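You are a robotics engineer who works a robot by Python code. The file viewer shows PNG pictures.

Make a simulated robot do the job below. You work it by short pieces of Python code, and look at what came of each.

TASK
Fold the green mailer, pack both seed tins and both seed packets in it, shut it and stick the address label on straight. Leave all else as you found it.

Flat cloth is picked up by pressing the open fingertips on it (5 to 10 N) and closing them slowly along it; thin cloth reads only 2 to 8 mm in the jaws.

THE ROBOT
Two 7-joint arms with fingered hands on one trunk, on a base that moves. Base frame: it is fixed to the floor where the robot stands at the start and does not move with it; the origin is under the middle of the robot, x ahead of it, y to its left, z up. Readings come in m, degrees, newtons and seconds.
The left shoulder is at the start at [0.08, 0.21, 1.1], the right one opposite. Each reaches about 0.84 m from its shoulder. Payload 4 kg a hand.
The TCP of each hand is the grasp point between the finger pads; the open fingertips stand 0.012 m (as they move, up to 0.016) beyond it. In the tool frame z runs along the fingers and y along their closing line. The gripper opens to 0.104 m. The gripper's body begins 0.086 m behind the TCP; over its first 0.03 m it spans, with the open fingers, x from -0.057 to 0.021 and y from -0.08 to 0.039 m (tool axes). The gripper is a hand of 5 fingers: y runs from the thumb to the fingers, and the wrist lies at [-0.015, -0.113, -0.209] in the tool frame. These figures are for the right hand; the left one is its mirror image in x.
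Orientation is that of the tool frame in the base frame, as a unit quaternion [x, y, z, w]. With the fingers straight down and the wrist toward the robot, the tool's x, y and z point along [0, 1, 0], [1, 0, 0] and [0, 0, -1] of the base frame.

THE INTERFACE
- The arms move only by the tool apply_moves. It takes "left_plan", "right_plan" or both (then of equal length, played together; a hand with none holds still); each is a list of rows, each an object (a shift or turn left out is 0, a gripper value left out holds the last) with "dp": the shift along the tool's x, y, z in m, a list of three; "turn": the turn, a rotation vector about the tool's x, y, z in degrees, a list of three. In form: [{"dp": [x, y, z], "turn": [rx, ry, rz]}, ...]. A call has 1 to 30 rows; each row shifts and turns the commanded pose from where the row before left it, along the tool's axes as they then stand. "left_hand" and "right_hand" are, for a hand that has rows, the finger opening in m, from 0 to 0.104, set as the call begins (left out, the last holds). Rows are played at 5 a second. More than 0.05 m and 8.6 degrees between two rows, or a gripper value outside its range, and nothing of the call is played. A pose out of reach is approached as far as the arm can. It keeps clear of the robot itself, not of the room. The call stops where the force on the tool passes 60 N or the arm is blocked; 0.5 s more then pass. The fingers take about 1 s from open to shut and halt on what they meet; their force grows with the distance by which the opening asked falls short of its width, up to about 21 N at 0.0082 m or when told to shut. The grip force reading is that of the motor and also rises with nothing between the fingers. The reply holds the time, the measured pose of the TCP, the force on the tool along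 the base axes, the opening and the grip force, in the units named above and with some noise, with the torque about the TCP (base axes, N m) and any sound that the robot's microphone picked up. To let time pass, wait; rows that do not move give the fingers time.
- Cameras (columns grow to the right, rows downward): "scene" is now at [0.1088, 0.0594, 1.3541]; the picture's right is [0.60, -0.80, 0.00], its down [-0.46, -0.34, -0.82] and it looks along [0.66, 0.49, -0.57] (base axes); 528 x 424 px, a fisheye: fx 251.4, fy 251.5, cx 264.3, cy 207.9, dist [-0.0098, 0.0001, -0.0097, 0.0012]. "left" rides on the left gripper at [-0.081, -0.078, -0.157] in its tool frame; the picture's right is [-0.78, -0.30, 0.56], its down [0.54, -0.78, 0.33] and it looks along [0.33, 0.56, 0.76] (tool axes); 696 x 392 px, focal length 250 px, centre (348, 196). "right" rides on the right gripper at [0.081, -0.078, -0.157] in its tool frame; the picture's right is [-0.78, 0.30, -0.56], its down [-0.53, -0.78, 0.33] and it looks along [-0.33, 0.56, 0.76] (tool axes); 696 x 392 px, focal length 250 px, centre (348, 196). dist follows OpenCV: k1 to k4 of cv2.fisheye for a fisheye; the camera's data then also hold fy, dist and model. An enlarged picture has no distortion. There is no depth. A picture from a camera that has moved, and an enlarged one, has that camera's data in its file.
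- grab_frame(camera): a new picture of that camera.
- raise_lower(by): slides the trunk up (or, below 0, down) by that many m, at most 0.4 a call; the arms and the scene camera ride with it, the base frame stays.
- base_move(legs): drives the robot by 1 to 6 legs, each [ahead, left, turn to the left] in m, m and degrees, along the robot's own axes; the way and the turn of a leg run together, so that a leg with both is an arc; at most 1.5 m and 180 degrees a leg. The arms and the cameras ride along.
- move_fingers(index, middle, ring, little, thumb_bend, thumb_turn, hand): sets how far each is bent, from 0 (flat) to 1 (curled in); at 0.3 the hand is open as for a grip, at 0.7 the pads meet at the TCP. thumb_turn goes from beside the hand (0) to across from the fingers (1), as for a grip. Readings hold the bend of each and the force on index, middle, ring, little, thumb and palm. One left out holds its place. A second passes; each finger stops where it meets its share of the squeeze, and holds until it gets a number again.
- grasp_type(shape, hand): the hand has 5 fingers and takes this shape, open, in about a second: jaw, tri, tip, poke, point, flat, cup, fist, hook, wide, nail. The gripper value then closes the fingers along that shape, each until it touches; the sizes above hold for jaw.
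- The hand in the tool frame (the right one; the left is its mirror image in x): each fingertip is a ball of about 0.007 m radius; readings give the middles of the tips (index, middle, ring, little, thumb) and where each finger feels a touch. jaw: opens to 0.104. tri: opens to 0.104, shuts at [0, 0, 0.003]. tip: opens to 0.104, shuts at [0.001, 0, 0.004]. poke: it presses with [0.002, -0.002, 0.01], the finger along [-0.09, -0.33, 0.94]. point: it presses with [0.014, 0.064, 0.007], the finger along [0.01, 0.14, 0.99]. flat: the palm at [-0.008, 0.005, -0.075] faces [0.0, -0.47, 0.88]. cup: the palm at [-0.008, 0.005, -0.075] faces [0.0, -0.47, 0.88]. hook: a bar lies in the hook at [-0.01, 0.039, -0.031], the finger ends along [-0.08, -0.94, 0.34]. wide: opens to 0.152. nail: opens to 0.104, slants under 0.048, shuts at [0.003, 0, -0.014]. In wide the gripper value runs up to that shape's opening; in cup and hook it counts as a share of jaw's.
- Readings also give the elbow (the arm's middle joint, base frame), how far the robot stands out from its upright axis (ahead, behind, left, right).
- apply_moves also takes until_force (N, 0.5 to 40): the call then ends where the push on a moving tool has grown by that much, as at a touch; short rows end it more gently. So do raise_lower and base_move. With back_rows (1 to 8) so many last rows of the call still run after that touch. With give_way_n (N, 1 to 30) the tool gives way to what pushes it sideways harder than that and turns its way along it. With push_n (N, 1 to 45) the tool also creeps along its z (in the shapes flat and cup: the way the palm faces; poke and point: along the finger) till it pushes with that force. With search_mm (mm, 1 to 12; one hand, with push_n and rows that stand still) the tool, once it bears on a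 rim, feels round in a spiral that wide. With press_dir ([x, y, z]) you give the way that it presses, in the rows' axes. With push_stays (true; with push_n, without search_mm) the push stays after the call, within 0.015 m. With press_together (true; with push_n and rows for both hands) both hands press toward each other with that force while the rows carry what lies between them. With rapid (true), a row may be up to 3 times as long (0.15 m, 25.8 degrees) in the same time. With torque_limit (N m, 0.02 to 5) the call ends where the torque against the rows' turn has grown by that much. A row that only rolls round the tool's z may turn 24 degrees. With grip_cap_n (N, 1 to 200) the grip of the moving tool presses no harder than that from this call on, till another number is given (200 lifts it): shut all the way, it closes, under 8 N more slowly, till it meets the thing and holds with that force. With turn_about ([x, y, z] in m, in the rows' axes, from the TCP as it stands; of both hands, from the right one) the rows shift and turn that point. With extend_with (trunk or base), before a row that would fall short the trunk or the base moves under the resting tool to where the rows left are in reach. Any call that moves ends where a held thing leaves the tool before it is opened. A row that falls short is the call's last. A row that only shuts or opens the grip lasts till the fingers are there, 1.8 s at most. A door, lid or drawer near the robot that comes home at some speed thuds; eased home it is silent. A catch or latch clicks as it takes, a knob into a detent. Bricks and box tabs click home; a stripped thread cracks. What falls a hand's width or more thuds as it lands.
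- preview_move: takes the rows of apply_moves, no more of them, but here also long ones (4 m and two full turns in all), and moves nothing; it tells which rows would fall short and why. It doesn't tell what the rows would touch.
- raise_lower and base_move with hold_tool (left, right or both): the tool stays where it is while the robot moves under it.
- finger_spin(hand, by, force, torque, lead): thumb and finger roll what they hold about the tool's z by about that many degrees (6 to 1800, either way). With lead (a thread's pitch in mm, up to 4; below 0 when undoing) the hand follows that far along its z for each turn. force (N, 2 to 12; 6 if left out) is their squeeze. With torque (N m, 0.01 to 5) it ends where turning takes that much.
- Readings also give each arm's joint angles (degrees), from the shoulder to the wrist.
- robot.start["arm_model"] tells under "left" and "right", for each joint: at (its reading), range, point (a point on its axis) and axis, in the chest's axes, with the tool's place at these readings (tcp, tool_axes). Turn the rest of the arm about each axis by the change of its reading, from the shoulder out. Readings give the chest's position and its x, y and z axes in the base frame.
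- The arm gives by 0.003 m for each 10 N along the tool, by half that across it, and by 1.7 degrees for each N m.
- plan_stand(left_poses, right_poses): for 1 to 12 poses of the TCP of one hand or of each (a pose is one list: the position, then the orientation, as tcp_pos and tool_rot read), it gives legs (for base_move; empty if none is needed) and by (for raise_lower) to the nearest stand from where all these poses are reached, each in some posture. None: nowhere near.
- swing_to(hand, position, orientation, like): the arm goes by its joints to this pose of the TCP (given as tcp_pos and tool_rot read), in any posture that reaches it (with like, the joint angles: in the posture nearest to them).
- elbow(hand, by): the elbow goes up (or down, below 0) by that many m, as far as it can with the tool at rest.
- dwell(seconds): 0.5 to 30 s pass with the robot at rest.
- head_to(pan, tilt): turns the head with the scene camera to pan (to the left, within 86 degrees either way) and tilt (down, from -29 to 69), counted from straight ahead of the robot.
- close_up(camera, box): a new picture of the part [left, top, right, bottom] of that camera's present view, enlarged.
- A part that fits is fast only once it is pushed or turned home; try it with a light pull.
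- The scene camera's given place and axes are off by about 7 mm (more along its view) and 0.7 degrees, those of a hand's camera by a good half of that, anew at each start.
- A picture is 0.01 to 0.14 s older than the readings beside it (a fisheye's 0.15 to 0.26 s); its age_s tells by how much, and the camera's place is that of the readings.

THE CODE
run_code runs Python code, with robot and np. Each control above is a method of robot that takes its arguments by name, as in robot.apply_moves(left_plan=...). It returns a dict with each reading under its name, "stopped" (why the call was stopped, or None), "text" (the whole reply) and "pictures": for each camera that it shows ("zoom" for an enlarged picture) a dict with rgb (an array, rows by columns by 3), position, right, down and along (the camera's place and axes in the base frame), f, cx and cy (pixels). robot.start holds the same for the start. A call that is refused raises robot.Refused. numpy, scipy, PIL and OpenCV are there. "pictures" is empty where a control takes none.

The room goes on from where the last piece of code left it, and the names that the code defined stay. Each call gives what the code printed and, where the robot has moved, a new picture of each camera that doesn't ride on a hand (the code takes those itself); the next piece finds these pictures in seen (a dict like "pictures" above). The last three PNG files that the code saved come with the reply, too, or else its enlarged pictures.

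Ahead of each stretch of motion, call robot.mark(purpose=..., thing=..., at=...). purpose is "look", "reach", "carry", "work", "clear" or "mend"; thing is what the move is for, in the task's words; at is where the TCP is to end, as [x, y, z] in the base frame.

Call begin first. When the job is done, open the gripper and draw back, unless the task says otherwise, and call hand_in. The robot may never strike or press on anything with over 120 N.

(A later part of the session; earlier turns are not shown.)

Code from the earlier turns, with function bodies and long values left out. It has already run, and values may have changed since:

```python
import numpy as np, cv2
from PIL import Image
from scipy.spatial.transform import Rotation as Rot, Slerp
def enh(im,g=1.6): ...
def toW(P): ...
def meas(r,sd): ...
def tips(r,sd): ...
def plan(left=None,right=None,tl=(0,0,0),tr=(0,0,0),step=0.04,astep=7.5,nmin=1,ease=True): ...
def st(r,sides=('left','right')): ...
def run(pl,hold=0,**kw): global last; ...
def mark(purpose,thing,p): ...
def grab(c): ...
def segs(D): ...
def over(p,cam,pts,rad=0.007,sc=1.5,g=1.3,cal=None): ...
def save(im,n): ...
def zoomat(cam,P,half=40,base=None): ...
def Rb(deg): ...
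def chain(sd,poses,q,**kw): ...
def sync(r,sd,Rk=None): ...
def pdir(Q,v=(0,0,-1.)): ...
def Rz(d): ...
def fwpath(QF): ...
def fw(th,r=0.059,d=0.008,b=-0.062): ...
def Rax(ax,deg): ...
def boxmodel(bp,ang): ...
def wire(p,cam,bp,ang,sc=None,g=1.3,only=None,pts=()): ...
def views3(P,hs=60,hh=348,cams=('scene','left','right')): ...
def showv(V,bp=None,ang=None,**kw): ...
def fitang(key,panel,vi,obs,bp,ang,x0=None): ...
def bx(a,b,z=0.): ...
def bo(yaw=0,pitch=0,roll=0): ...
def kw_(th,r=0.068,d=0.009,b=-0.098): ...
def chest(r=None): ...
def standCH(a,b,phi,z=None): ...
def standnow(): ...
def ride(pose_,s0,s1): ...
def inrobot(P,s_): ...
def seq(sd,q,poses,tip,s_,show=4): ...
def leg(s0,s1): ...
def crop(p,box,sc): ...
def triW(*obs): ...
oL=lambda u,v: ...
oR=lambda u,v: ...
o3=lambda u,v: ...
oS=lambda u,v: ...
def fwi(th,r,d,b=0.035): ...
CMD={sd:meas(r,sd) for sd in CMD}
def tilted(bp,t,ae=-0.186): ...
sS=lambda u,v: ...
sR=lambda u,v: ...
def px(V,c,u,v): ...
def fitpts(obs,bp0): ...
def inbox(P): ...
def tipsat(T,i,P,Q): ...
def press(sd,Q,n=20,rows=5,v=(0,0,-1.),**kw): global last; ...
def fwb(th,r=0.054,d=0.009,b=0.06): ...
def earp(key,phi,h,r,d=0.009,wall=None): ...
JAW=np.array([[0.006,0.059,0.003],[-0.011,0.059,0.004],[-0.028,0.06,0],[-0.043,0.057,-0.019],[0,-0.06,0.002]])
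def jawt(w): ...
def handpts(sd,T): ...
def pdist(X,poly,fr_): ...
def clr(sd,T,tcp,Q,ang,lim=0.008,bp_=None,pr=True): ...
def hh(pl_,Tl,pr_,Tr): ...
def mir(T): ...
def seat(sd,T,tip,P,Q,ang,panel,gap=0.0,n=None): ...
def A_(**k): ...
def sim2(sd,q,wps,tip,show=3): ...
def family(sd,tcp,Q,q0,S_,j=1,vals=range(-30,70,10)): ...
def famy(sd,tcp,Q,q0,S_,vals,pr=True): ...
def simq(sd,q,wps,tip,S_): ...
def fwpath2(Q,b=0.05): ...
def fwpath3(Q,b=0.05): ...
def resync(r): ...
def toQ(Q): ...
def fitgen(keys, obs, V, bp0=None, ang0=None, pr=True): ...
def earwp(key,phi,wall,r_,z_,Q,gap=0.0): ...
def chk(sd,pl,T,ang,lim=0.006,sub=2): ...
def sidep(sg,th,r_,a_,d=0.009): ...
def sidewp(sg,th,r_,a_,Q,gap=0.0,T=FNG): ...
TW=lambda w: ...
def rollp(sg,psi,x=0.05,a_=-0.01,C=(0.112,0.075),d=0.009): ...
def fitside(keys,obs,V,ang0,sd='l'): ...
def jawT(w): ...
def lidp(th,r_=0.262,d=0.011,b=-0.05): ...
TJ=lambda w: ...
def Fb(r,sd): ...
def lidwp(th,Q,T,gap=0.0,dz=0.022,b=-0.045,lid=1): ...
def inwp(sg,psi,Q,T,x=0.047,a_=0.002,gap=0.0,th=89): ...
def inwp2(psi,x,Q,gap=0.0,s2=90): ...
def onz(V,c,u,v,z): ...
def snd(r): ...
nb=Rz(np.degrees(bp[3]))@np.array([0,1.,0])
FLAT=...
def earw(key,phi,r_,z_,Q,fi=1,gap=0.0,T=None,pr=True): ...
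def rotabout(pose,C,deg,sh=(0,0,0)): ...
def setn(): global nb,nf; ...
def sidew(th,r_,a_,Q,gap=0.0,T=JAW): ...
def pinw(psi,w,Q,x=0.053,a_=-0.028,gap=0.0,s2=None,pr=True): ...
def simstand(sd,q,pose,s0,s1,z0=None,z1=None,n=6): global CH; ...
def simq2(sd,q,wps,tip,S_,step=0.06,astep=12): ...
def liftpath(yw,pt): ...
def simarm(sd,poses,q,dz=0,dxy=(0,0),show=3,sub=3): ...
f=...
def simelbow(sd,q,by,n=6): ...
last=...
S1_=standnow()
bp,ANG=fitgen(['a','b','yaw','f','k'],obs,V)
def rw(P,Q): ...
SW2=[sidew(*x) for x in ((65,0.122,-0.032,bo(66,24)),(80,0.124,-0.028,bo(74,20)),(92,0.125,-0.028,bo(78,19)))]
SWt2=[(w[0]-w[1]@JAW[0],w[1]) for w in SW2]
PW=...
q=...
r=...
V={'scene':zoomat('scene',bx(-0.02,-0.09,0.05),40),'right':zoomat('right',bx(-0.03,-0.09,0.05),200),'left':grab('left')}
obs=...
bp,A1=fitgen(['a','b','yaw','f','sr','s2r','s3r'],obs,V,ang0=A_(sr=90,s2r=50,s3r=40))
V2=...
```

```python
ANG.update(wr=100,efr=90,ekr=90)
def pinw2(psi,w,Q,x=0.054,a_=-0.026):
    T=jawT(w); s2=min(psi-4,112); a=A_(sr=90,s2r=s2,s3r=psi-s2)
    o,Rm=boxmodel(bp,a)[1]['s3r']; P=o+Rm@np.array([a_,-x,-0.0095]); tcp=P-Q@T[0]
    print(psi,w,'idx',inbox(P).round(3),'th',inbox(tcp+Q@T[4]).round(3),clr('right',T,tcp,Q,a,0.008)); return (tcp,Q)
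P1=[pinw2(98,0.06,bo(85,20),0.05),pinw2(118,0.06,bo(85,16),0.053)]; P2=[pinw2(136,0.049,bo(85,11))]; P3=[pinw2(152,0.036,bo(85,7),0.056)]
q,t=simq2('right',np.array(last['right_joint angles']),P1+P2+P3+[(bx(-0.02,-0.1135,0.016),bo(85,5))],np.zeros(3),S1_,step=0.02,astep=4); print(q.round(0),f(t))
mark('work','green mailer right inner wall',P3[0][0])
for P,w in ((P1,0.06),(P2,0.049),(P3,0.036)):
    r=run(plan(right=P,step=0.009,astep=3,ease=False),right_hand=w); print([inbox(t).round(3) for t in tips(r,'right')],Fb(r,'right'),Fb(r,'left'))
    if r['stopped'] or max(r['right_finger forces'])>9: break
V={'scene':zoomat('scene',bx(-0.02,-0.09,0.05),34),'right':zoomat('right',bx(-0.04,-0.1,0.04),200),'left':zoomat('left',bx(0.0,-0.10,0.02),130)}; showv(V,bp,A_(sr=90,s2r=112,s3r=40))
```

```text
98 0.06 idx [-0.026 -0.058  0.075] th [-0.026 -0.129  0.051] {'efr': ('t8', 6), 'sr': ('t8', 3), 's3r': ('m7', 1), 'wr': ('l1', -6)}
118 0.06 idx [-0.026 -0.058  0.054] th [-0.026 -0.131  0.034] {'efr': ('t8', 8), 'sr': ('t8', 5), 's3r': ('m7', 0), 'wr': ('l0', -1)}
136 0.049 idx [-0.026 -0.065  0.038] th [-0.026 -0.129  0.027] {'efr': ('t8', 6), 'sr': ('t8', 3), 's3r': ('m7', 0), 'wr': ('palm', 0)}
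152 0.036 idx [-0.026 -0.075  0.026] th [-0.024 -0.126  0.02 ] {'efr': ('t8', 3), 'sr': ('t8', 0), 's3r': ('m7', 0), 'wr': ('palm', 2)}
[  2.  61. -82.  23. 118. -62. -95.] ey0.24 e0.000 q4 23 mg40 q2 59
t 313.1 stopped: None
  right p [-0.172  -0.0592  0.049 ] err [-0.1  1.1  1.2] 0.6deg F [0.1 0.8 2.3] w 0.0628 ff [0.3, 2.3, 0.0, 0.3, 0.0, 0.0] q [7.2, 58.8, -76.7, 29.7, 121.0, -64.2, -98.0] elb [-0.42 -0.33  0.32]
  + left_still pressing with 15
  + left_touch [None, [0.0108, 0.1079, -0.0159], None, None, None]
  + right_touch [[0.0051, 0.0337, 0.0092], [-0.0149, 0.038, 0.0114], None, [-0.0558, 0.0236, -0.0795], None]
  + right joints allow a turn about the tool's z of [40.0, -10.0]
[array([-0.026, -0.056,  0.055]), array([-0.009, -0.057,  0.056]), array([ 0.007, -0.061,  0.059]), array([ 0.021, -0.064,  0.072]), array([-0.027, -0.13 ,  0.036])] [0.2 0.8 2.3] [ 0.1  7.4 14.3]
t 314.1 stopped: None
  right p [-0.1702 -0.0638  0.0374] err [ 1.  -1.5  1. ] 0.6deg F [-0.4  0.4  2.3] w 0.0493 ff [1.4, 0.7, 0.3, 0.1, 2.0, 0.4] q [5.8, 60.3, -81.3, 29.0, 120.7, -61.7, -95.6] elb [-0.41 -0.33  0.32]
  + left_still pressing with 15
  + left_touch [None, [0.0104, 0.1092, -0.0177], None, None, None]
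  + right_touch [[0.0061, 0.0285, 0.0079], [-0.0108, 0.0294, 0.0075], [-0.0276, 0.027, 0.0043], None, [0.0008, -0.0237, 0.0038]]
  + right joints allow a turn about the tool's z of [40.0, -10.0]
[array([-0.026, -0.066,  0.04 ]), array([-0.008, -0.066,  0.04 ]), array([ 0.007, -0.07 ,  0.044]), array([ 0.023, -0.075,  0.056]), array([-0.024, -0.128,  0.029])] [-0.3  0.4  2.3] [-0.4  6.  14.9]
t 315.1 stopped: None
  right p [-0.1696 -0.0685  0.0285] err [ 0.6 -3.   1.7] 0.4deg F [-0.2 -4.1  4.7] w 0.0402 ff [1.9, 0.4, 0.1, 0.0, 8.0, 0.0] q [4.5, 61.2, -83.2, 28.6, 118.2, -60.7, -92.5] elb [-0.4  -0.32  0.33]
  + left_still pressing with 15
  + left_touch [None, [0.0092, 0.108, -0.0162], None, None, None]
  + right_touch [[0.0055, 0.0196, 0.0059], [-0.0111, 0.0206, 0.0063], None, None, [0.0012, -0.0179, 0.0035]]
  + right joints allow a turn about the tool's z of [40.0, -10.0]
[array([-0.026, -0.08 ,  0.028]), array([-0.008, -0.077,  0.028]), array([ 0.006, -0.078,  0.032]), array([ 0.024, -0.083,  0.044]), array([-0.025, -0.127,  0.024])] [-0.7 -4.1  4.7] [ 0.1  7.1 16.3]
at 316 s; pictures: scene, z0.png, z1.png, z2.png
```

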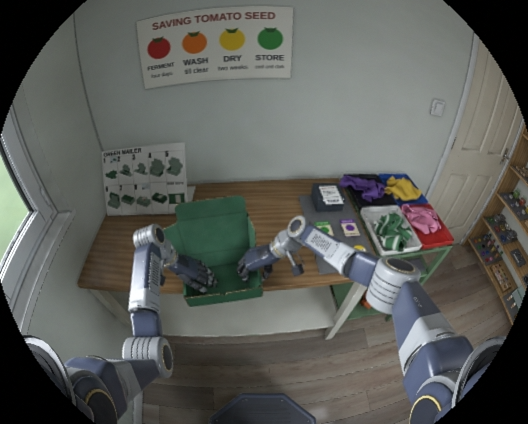

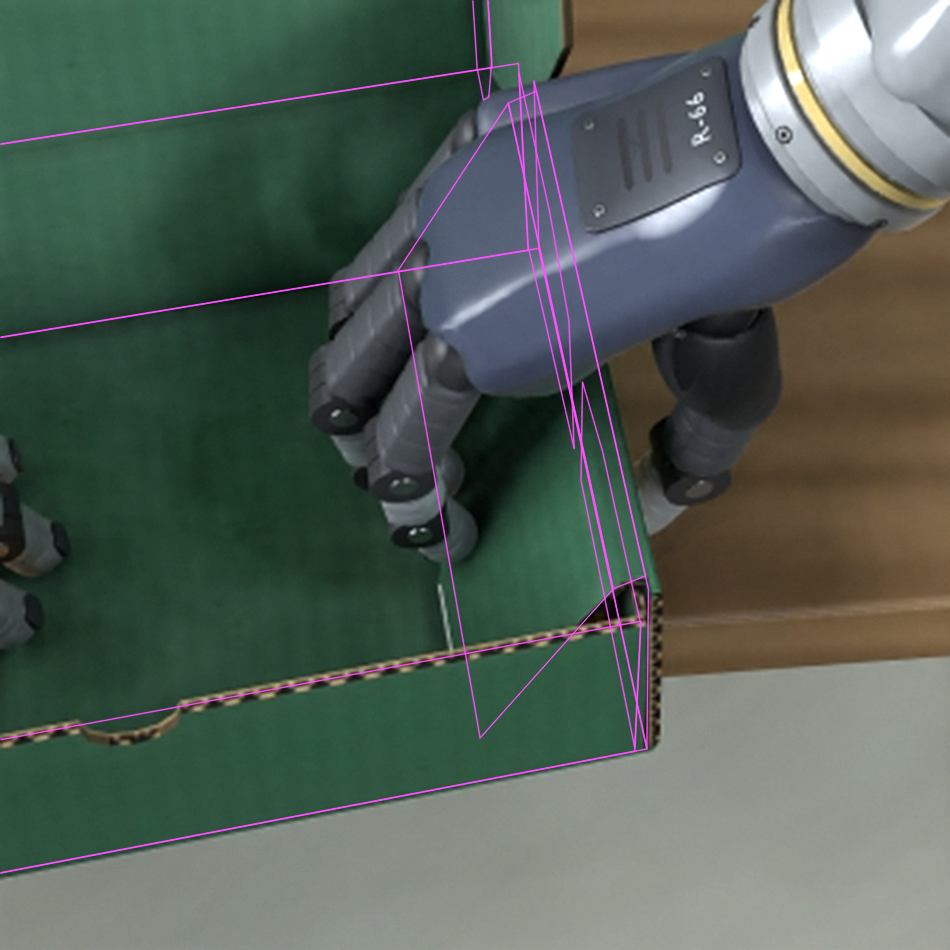

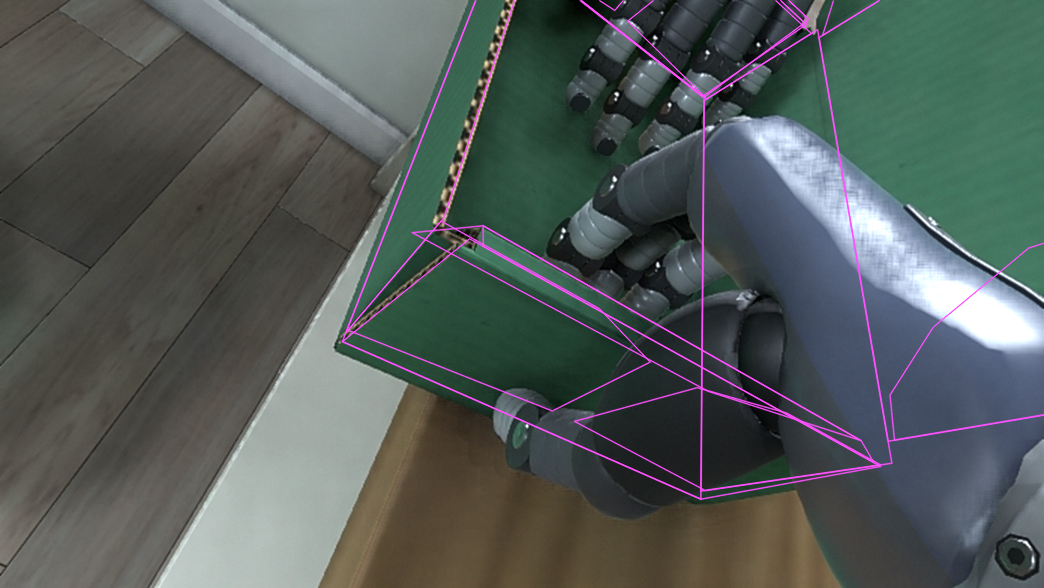

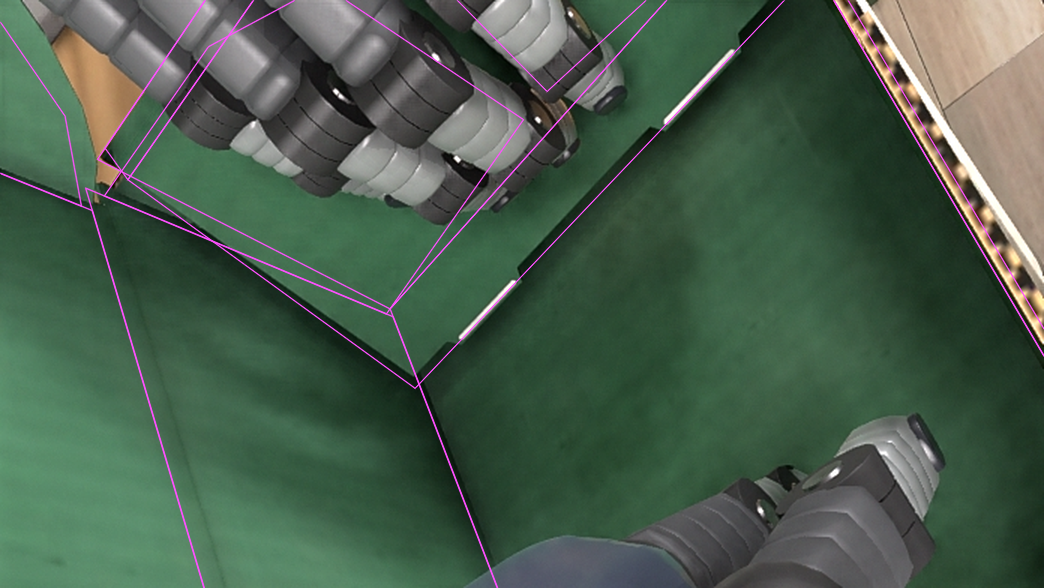

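```python
QPN=bo(85,2); T4=jawT(0.04)
print(inbox(CMD['right'][0]))
tA=bx(-0.026,-0.0785,0.0155)-QPN@T4[0]; print(inbox(tA),clr('right',T4,tA,QPN,A_(sr=90,s2r=112,s3r=45,wr=65),0.01))
tB=bx(inbox(tA)[0],-0.1145,tA[2])
mark('work','green mailer right inner wall',tB)
r=run(plan(right=[(tA,QPN)],step=0.006,astep=3,ease=False),right_hand=0.041); print([inbox(t).round(3) for t in tips(r,'right')],Fb(r,'right'),Fb(r,'left'))
if not r['stopped']:
    r=run(plan(right=[(tB,QPN)],step=0.005,ease=False),hold=2,right_hand=0.0); print([inbox(t).round(3) for t in tips(r,'right')],Fb(r,'right'),Fb(r,'left'),snd(r),r['right_gripper_force'])
V={'scene':zoomat('scene',bx(-0.02,-0.09,0.05),30),'right':zoomat('right',bx(-0.04,-0.11,0.05),150),'left':zoomat('left',bx(0.0,-0.11,0.01),90)}
for i,(c,p) in enumerate(V.items()): save(over(p,c,[],sc=1.8 if c=='scene' else 1.5,g=1.8),'z%d.png'%i)
```

```text
[-0.02223151 -0.10067232  0.02677187]
[-0.02238776 -0.10605419  0.01888052] {'base': ('m7', 6), 'sr': ('t8', 8), 's3r': ('m7', -2), 'wr': ('palm', 5), 'bench': ('t8', 7)}
t 316.4 stopped: None
  right p [-0.1693 -0.0714  0.0184] err [ 0.4 -0.6 -0.5] 0.4deg F [0.1 1.3 1.9] w 0.0403 ff [1.3, 0.2, 0.0, 0.1, 0.1, 0.0] q [3.2, 62.1, -85.8, 28.9, 114.9, -59.1, -88.3] elb [-0.4  -0.32  0.34]
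  + left_still pressing with 15
  + left_touch [None, [0.0103, 0.109, -0.0185], None, None, None]
  + right_touch [[0.0055, 0.0204, 0.0056], [-0.0107, 0.0204, 0.0063], None, None, None]
  + right joints allow a turn about the tool's z of [30.0, -10.0]
[array([-0.026, -0.082,  0.015]), array([-0.008, -0.08 ,  0.016]), array([ 0.006, -0.08 ,  0.019]), array([ 0.023, -0.084,  0.031]), array([-0.025, -0.13 ,  0.016])] [0.3 1.2 1.9] [-0.3  3.7 10.5]
t 317.7 stopped: None
  right p [-0.1681 -0.0838  0.017 ] err [ 0.6 -4.6 -1.9] 0.5deg F [ 0.1 -6.4  0.4] w 0.0309 ff [2.0, 0.1, 0.0, 0.0, 8.6, 0.0] q [4.1, 61.8, -85.6, 28.5, 114.6, -59.7, -89.4] elb [-0.4  -0.32  0.33]
  + left_mean force [-1.06, 1.76, 14.03]
  + left_still pressing with 15
  + left_touch [None, [0.0103, 0.1106, -0.021], None, None, None]
  + right_mean force [-0.45, 0.16, 0.57]
  + right_touch [[0.0054, 0.0164, 0.0033], None, None, None, [0.0009, -0.0105, 0.002]]
  + right joints allow a turn about the tool's z of [30.0, -10.0]
[array([-0.026, -0.097,  0.015]), array([-0.01 , -0.096,  0.015]), array([ 0.007, -0.096,  0.018]), array([ 0.022, -0.1  ,  0.03 ]), array([-0.025, -0.133,  0.014])] [-0.7 -6.4  0.4] [-0.7  3.2 14.7] [] 20.6
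at 319 s; pictures: scene, z0.png, z1.png, z2.png
```

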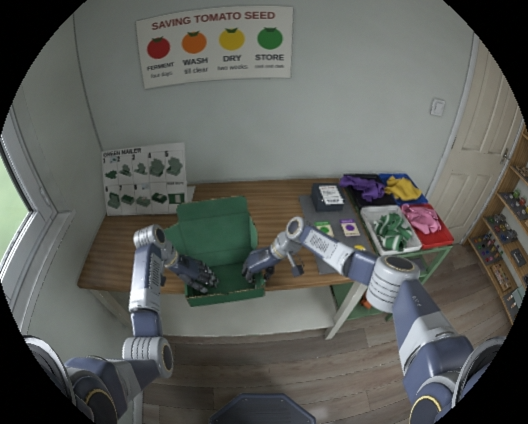

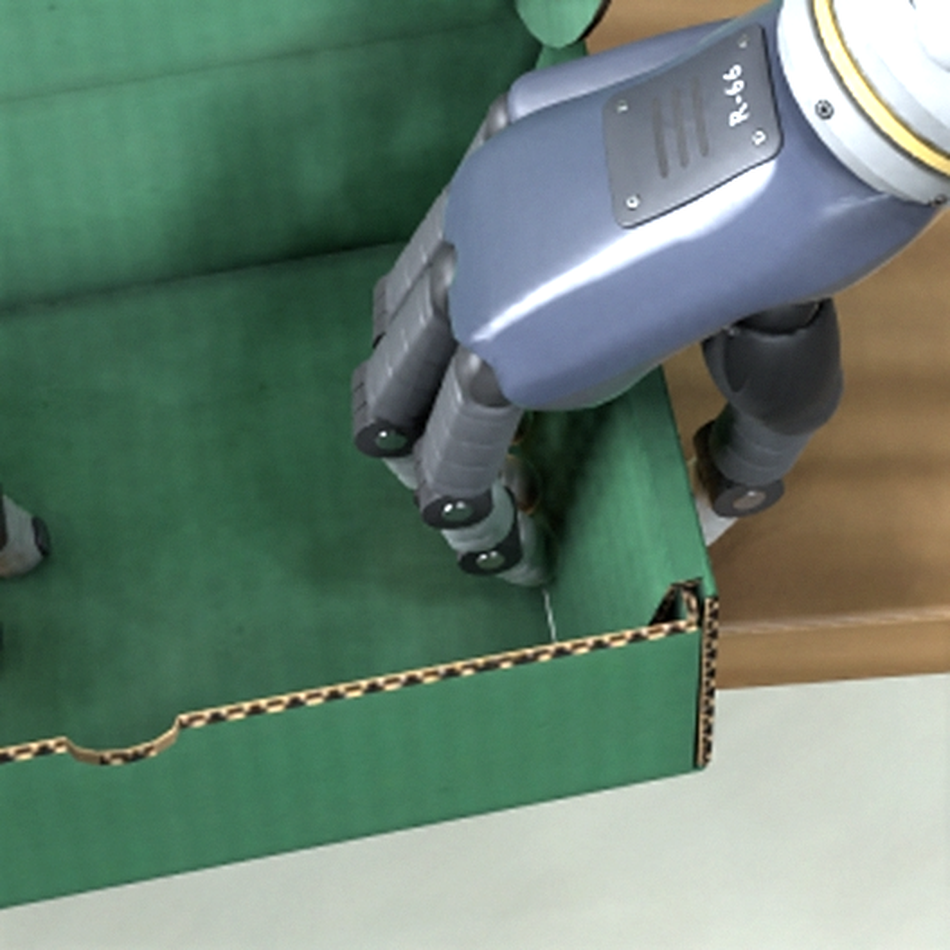

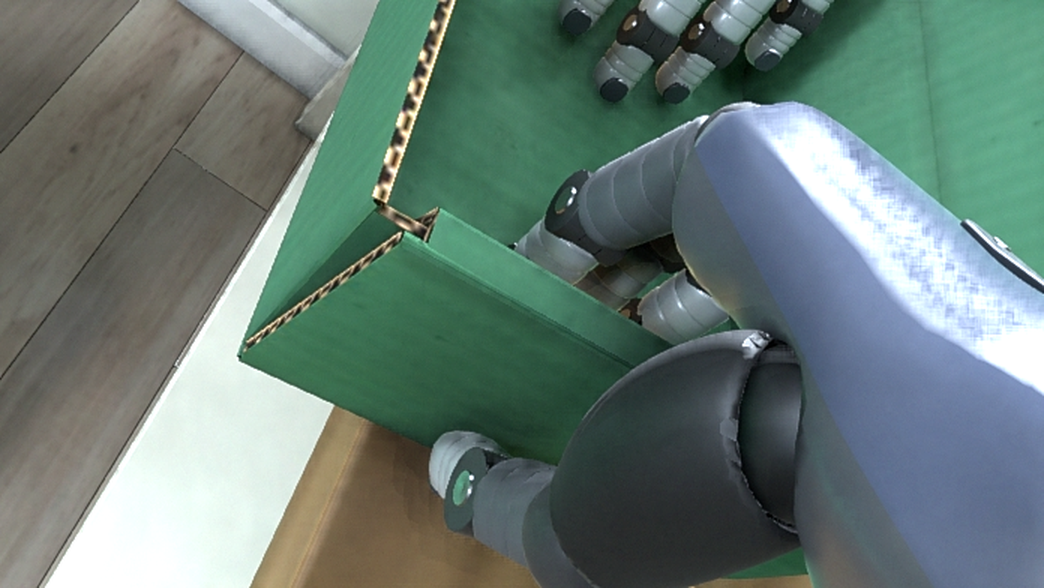

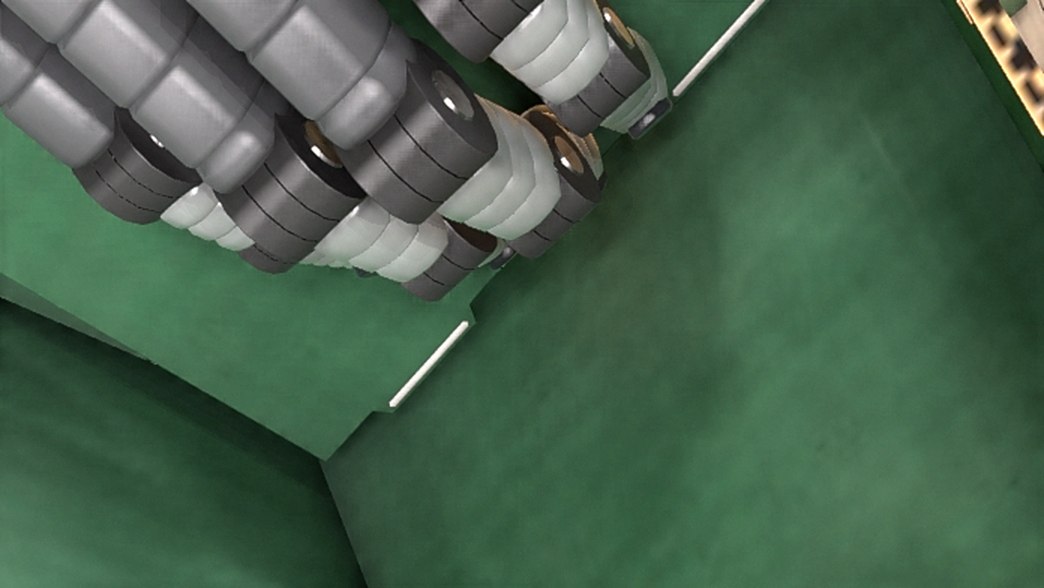

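```python
print(last['right_bend'],last['right_fingertips'])
r=robot.move_fingers(hand='right',index=0.76,middle=0.76,ring=0.76); last=r; st(r); print(r['right_bend'],[inbox(t).round(3) for t in tips(r,'right')],snd(r))
V={'scene':zoomat('scene',bx(-0.02,-0.1,0.05),30),'right':zoomat('right',bx(-0.04,-0.12,0.05),150),'left':zoomat('left',bx(0.0,-0.12,0.01),90)}
for i,(c,p) in enumerate(V.items()): save(over(p,c,[],sc=1.8 if c=='scene' else 1.5,g=1.8),'z%d.png'%i)
```

```text
[0.6, 0.57, 0.57, 0.59, 0.62, 1.0] [[0.0057, 0.0213, 0.0026], [-0.0104, 0.0244, 0.0027], [-0.0268, 0.0257, 0.0001], [-0.0423, 0.0236, -0.0121], [0.0011, -0.0146, 0.0022]]
t 320.8 stopped: None
  left p [-0.1867  0.1606  0.0234] err [ 2.  -0.6  5.2] 2.5deg F [ 0.4  2.  16.1] w 0.0 ff [0.1, 16.1, 0.0, 0.1, 0.1, 0.0] q [10.8, 32.9, 0.0, 62.2, 17.5, -92.4, -84.8] elb [-0.48  0.17  0.21]
  right p [-0.1693 -0.0825  0.0164] err [-0.6 -3.3 -2.5] 0.4deg F [ 0.1 -1.9 -0.4] w 0.005 ff [6.6, 3.5, 6.7, 0.1, 19.4, 0.0] q [3.7, 61.8, -85.3, 27.8, 114.8, -60.3, -90.0] elb [-0.4  -0.32  0.33]
  + left_mean force [-0.58, 1.8, 15.82]
  + left_still pressing with 15
  + left_touch [None, [0.0091, 0.1069, -0.0156], None, None, None]
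  + right_mean force [1.49, -3.31, -0.07]
  + right_touch [[0.0075, 0.0048, 0.0023], [-0.0118, 0.0068, 0.0001], [-0.0291, 0.0083, -0.0022], None, [0.001, -0.004, 0.0011]]
[0.7, 0.69, 0.68, 0.64, 0.67, 1.0] [array([-0.03 , -0.107,  0.014]), array([-0.011, -0.106,  0.017]), array([ 0.007, -0.108,  0.019]), array([ 0.02 , -0.103,  0.03 ]), array([-0.024, -0.125,  0.014])] []
at 321 s; pictures: scene, z0.png, z1.png, z2.png
```

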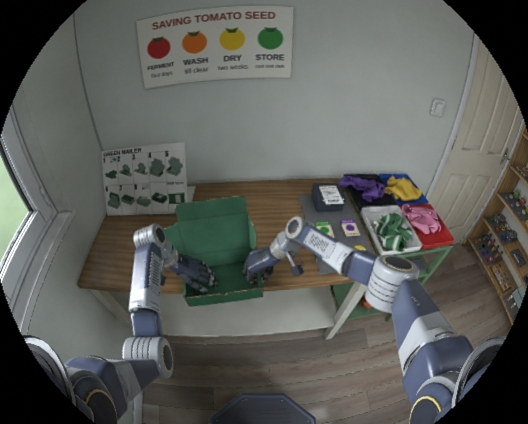

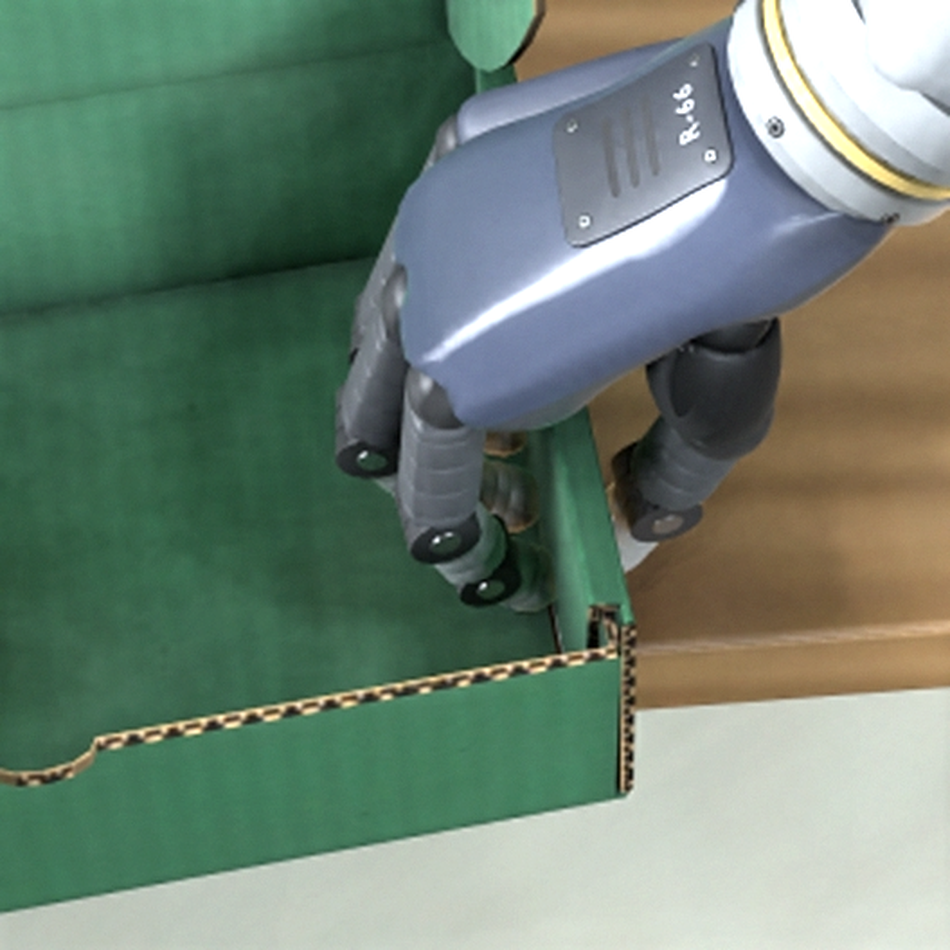

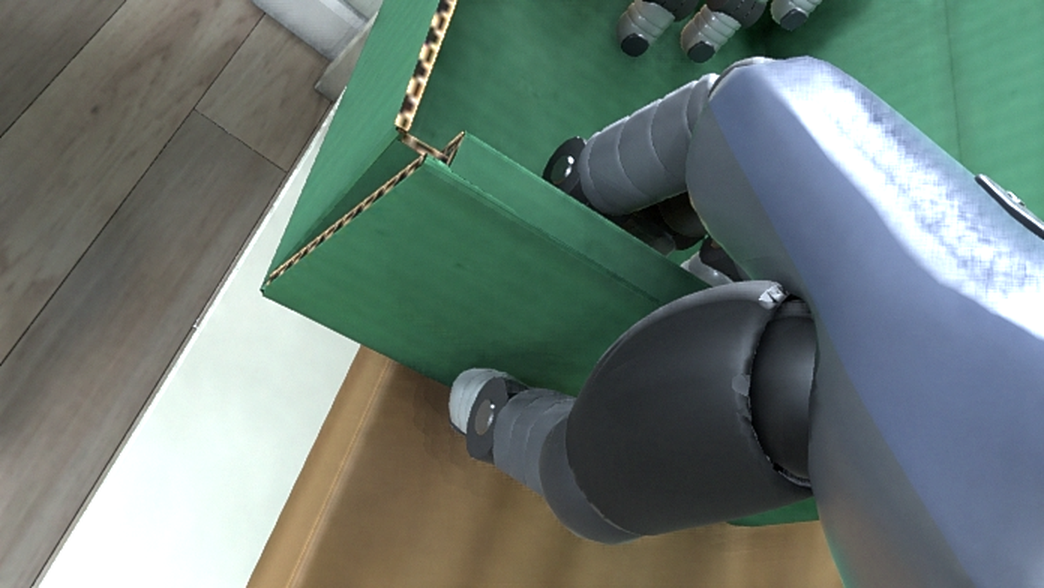

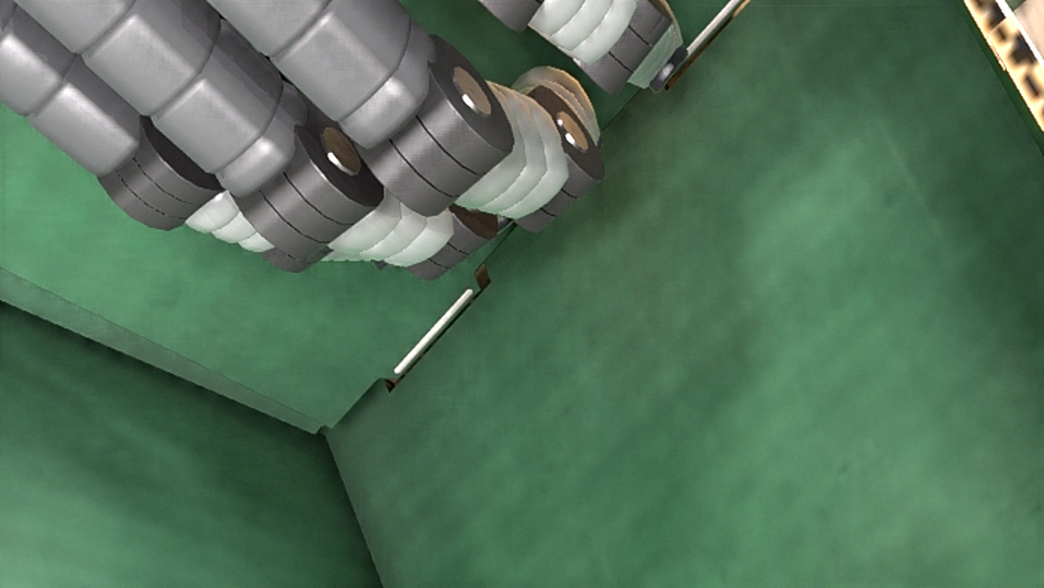

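```python
mark('work','green mailer right inner wall',CMD['right'][0]+np.array([0,0,-0.011]))
r=run(plan(right=[(CMD['right'][0]+np.array([0,0,-0.011])-nb*0.001,CMD['right'][1])],step=0.003,ease=False),until_force=24); print(r['right_bend'],[inbox(t).round(3) for t in tips(r,'right')],snd(r),Fb(r,'right'))
V={'scene':zoomat('scene',bx(-0.02,-0.1,0.05),30),'right':zoomat('right',bx(-0.04,-0.12,0.05),150),'left':zoomat('left',bx(0.0,-0.12,0.01),90)}
for i,(c,p) in enumerate(V.items()): save(over(p,c,[],sc=1.8 if c=='scene' else 1.5,g=1.8),'z%d.png'%i)
```

```text
t 322.1 stopped: None
  right p [-0.1685 -0.0816  0.0144] err [ 0.1 -1.4  6.5] 0.3deg F [-2.7 -5.8 14.5] w 0.0048 ff [7.2, 3.8, 7.5, 0.0, 23.5, 0.0] q [2.6, 61.6, -84.3, 25.8, 115.2, -60.7, -91.5] elb [-0.41 -0.32  0.33]
  + left_still pressing with 15
  + left_touch [None, [0.0113, 0.1069, -0.0158], None, None, None]
  + right_touch [[0.008, 0.0047, 0.001], [-0.0122, 0.0061, 0.0003], [-0.0286, 0.0084, -0.0029], None, [0.0008, -0.0044, 0.0014]]
  + right joints allow a turn about the tool's z of [30.0, -10.0]
[0.7, 0.7, 0.68, 0.64, 0.67, 1.0] [array([-0.029, -0.107,  0.014]), array([-0.011, -0.107,  0.015]), array([ 0.008, -0.107,  0.017]), array([ 0.021, -0.103,  0.028]), array([-0.023, -0.126,  0.011])] [] [-3.4 -5.4 14.5]
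at 322 s; pictures: scene, z0.png, z1.png, z2.png
```

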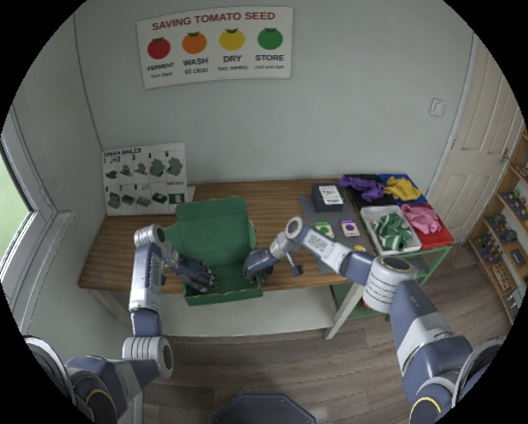

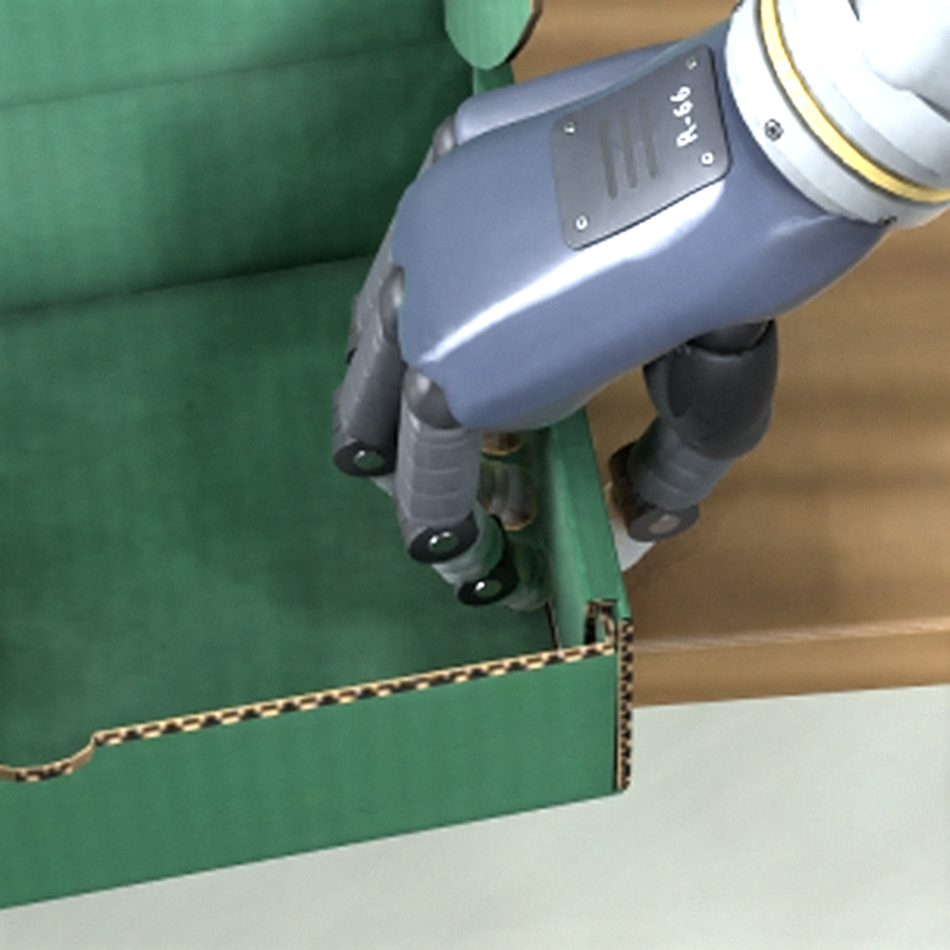

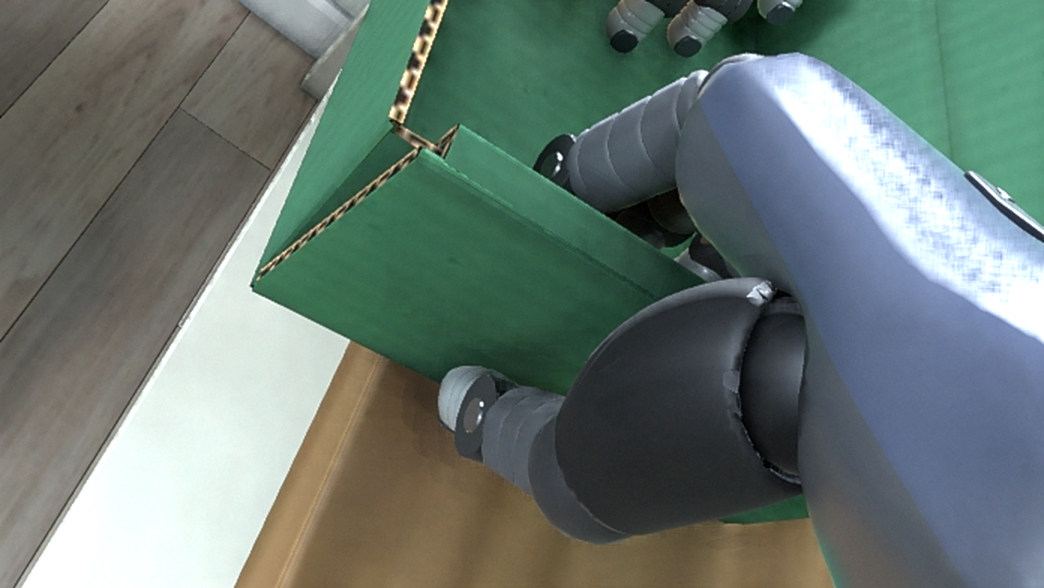

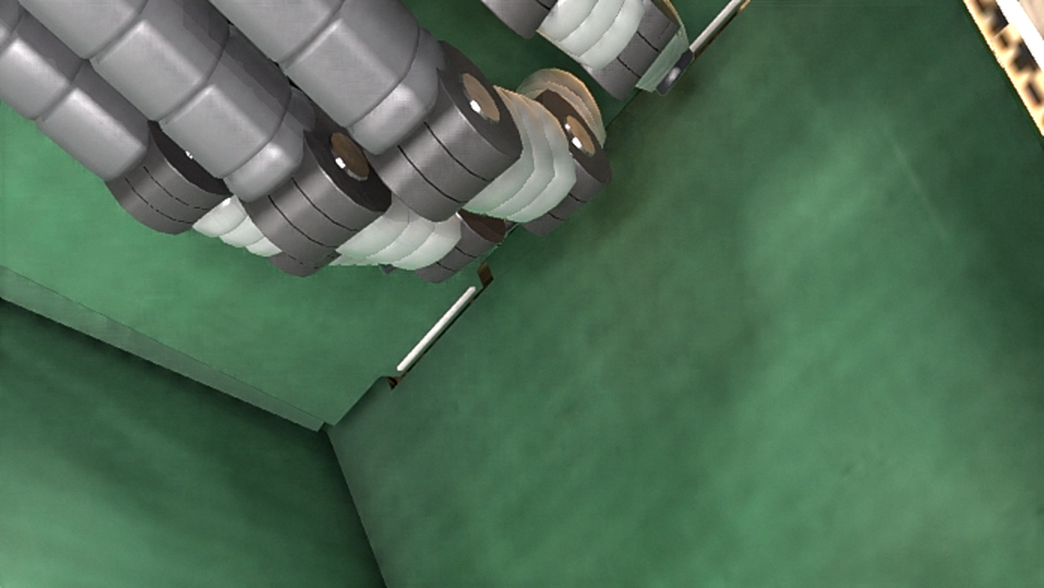

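```python
Qn=CMD['right'][1]@Rot.from_euler('x',8,degrees=True).as_matrix()
r=run(plan(right=[(CMD['right'][0]+np.array([0,0,-0.008])-nb*0.001,Qn)],step=0.002,astep=2,ease=False),until_force=22); print(r['right_bend'],[inbox(t).round(3) for t in tips(r,'right')],snd(r),Fb(r,'right'))
V={'scene':zoomat('scene',bx(-0.02,-0.1,0.05),30),'right':zoomat('right',bx(-0.04,-0.12,0.05),150),'left':zoomat('left',bx(0.025,-0.115,0.005),50)}
for i,(c,p) in enumerate(V.items()): save(over(p,c,[],sc=1.8 if c=='scene' else 1.5,g=1.8),'z%d.png'%i)
```

```text
t 323.6 stopped: None
  right p [-0.1674 -0.0811  0.0117] err [ 1.   0.  11.8] 0.6deg F [-4.  -3.8 23.5] w 0.0047 ff [8.0, 3.6, 7.3, 0.1, 22.7, 0.0] q [-0.4, 63.6, -88.3, 26.6, 110.1, -58.8, -83.5] elb [-0.4  -0.3   0.34]
  + left_still pressing with 15
  + left_touch [None, [0.0103, 0.1076, -0.0162], None, None, None]
  + right_touch [[0.0082, 0.0029, 0.001], [-0.0123, 0.0037, -0.0011], [-0.0285, 0.0051, -0.0034], None, [0.0009, -0.0062, 0.002]]
  + right joints allow a turn about the tool's z of [30.0, -10.0]
[0.71, 0.71, 0.71, 0.64, 0.66, 1.0] [array([-0.028, -0.109,  0.011]), array([-0.01 , -0.108,  0.013]), array([ 0.008, -0.11 ,  0.015]), array([ 0.023, -0.102,  0.023]), array([-0.022, -0.128,  0.011])] [] [-4.4 -3.3 23.5]
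at 324 s; pictures: scene, z0.png, z1.png, z2.png
```

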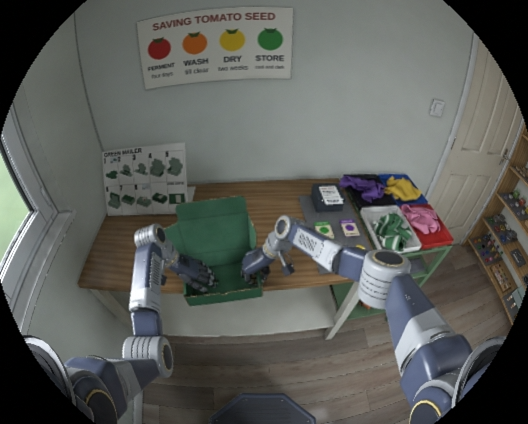

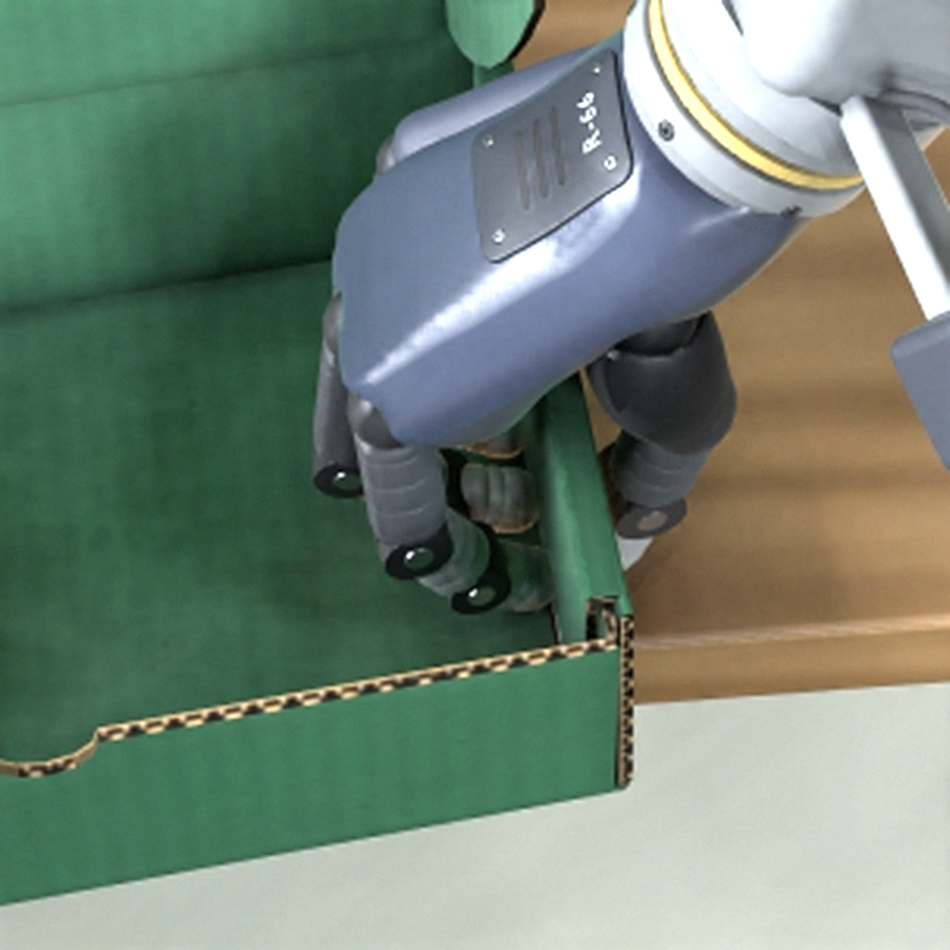

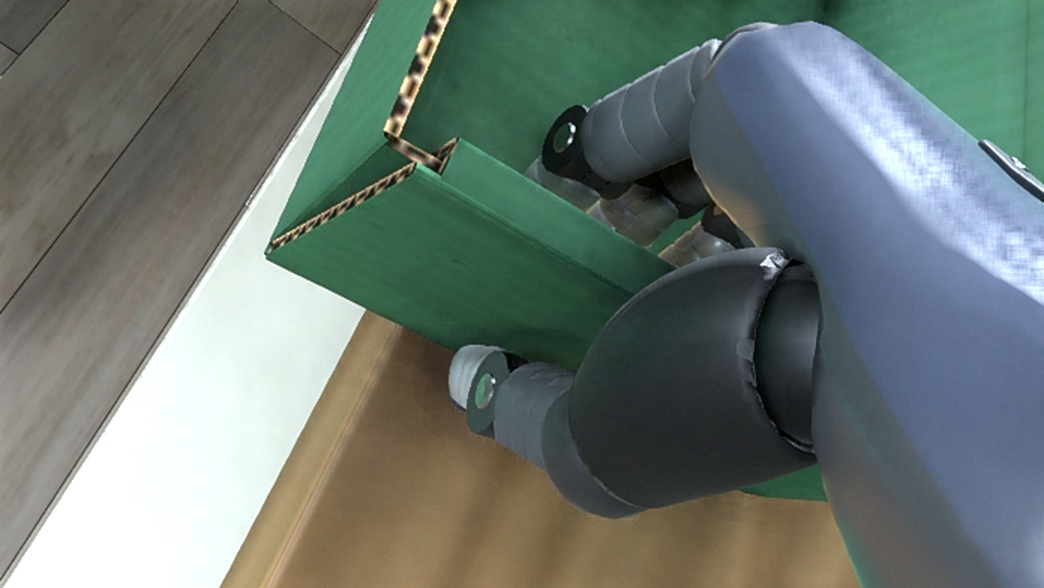

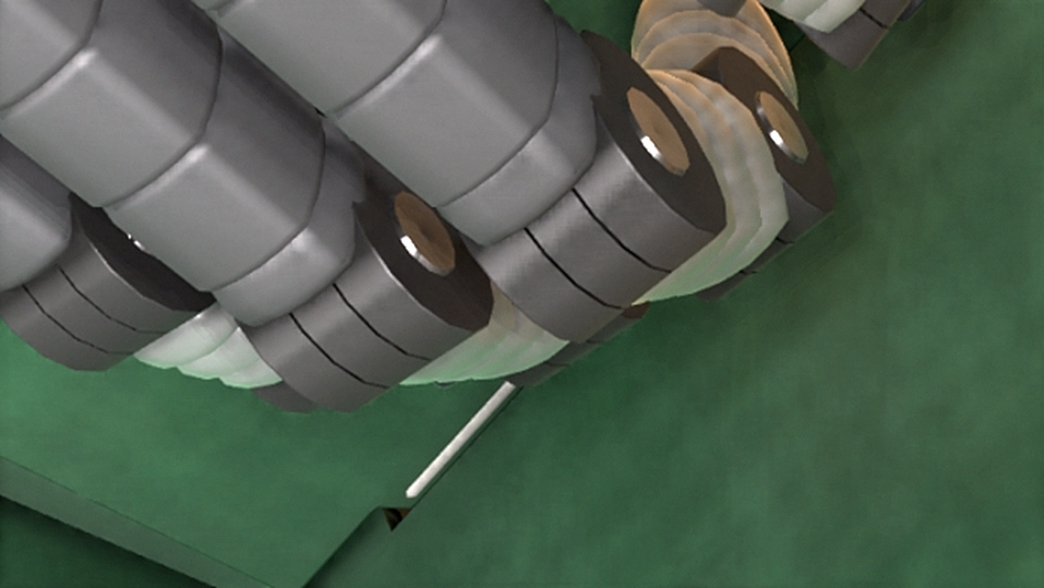

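```python
V={'a':zoomat('left',bx(0.047,-0.115,0.003),22),'b':zoomat('left',bx(-0.045,-0.115,0.003),30),'c':zoomat('right',bx(-0.072,-0.116,0.072),40)}
for i,(c,p) in enumerate(V.items()): save(enh(np.array(Image.fromarray(p['rgb']).resize((1044,588),Image.LANCZOS)),2.2),'z%d.png'%i)
print(inbox(toW(V['a']['position'])),inbox(toW(V['c']['position'])))
```

```text
[-0.09905887  0.14275085  0.1961    ] [-0.10916515 -0.17015072  0.1762    ]
at 324 s; pictures: z0.png, z1.png, z2.png
```

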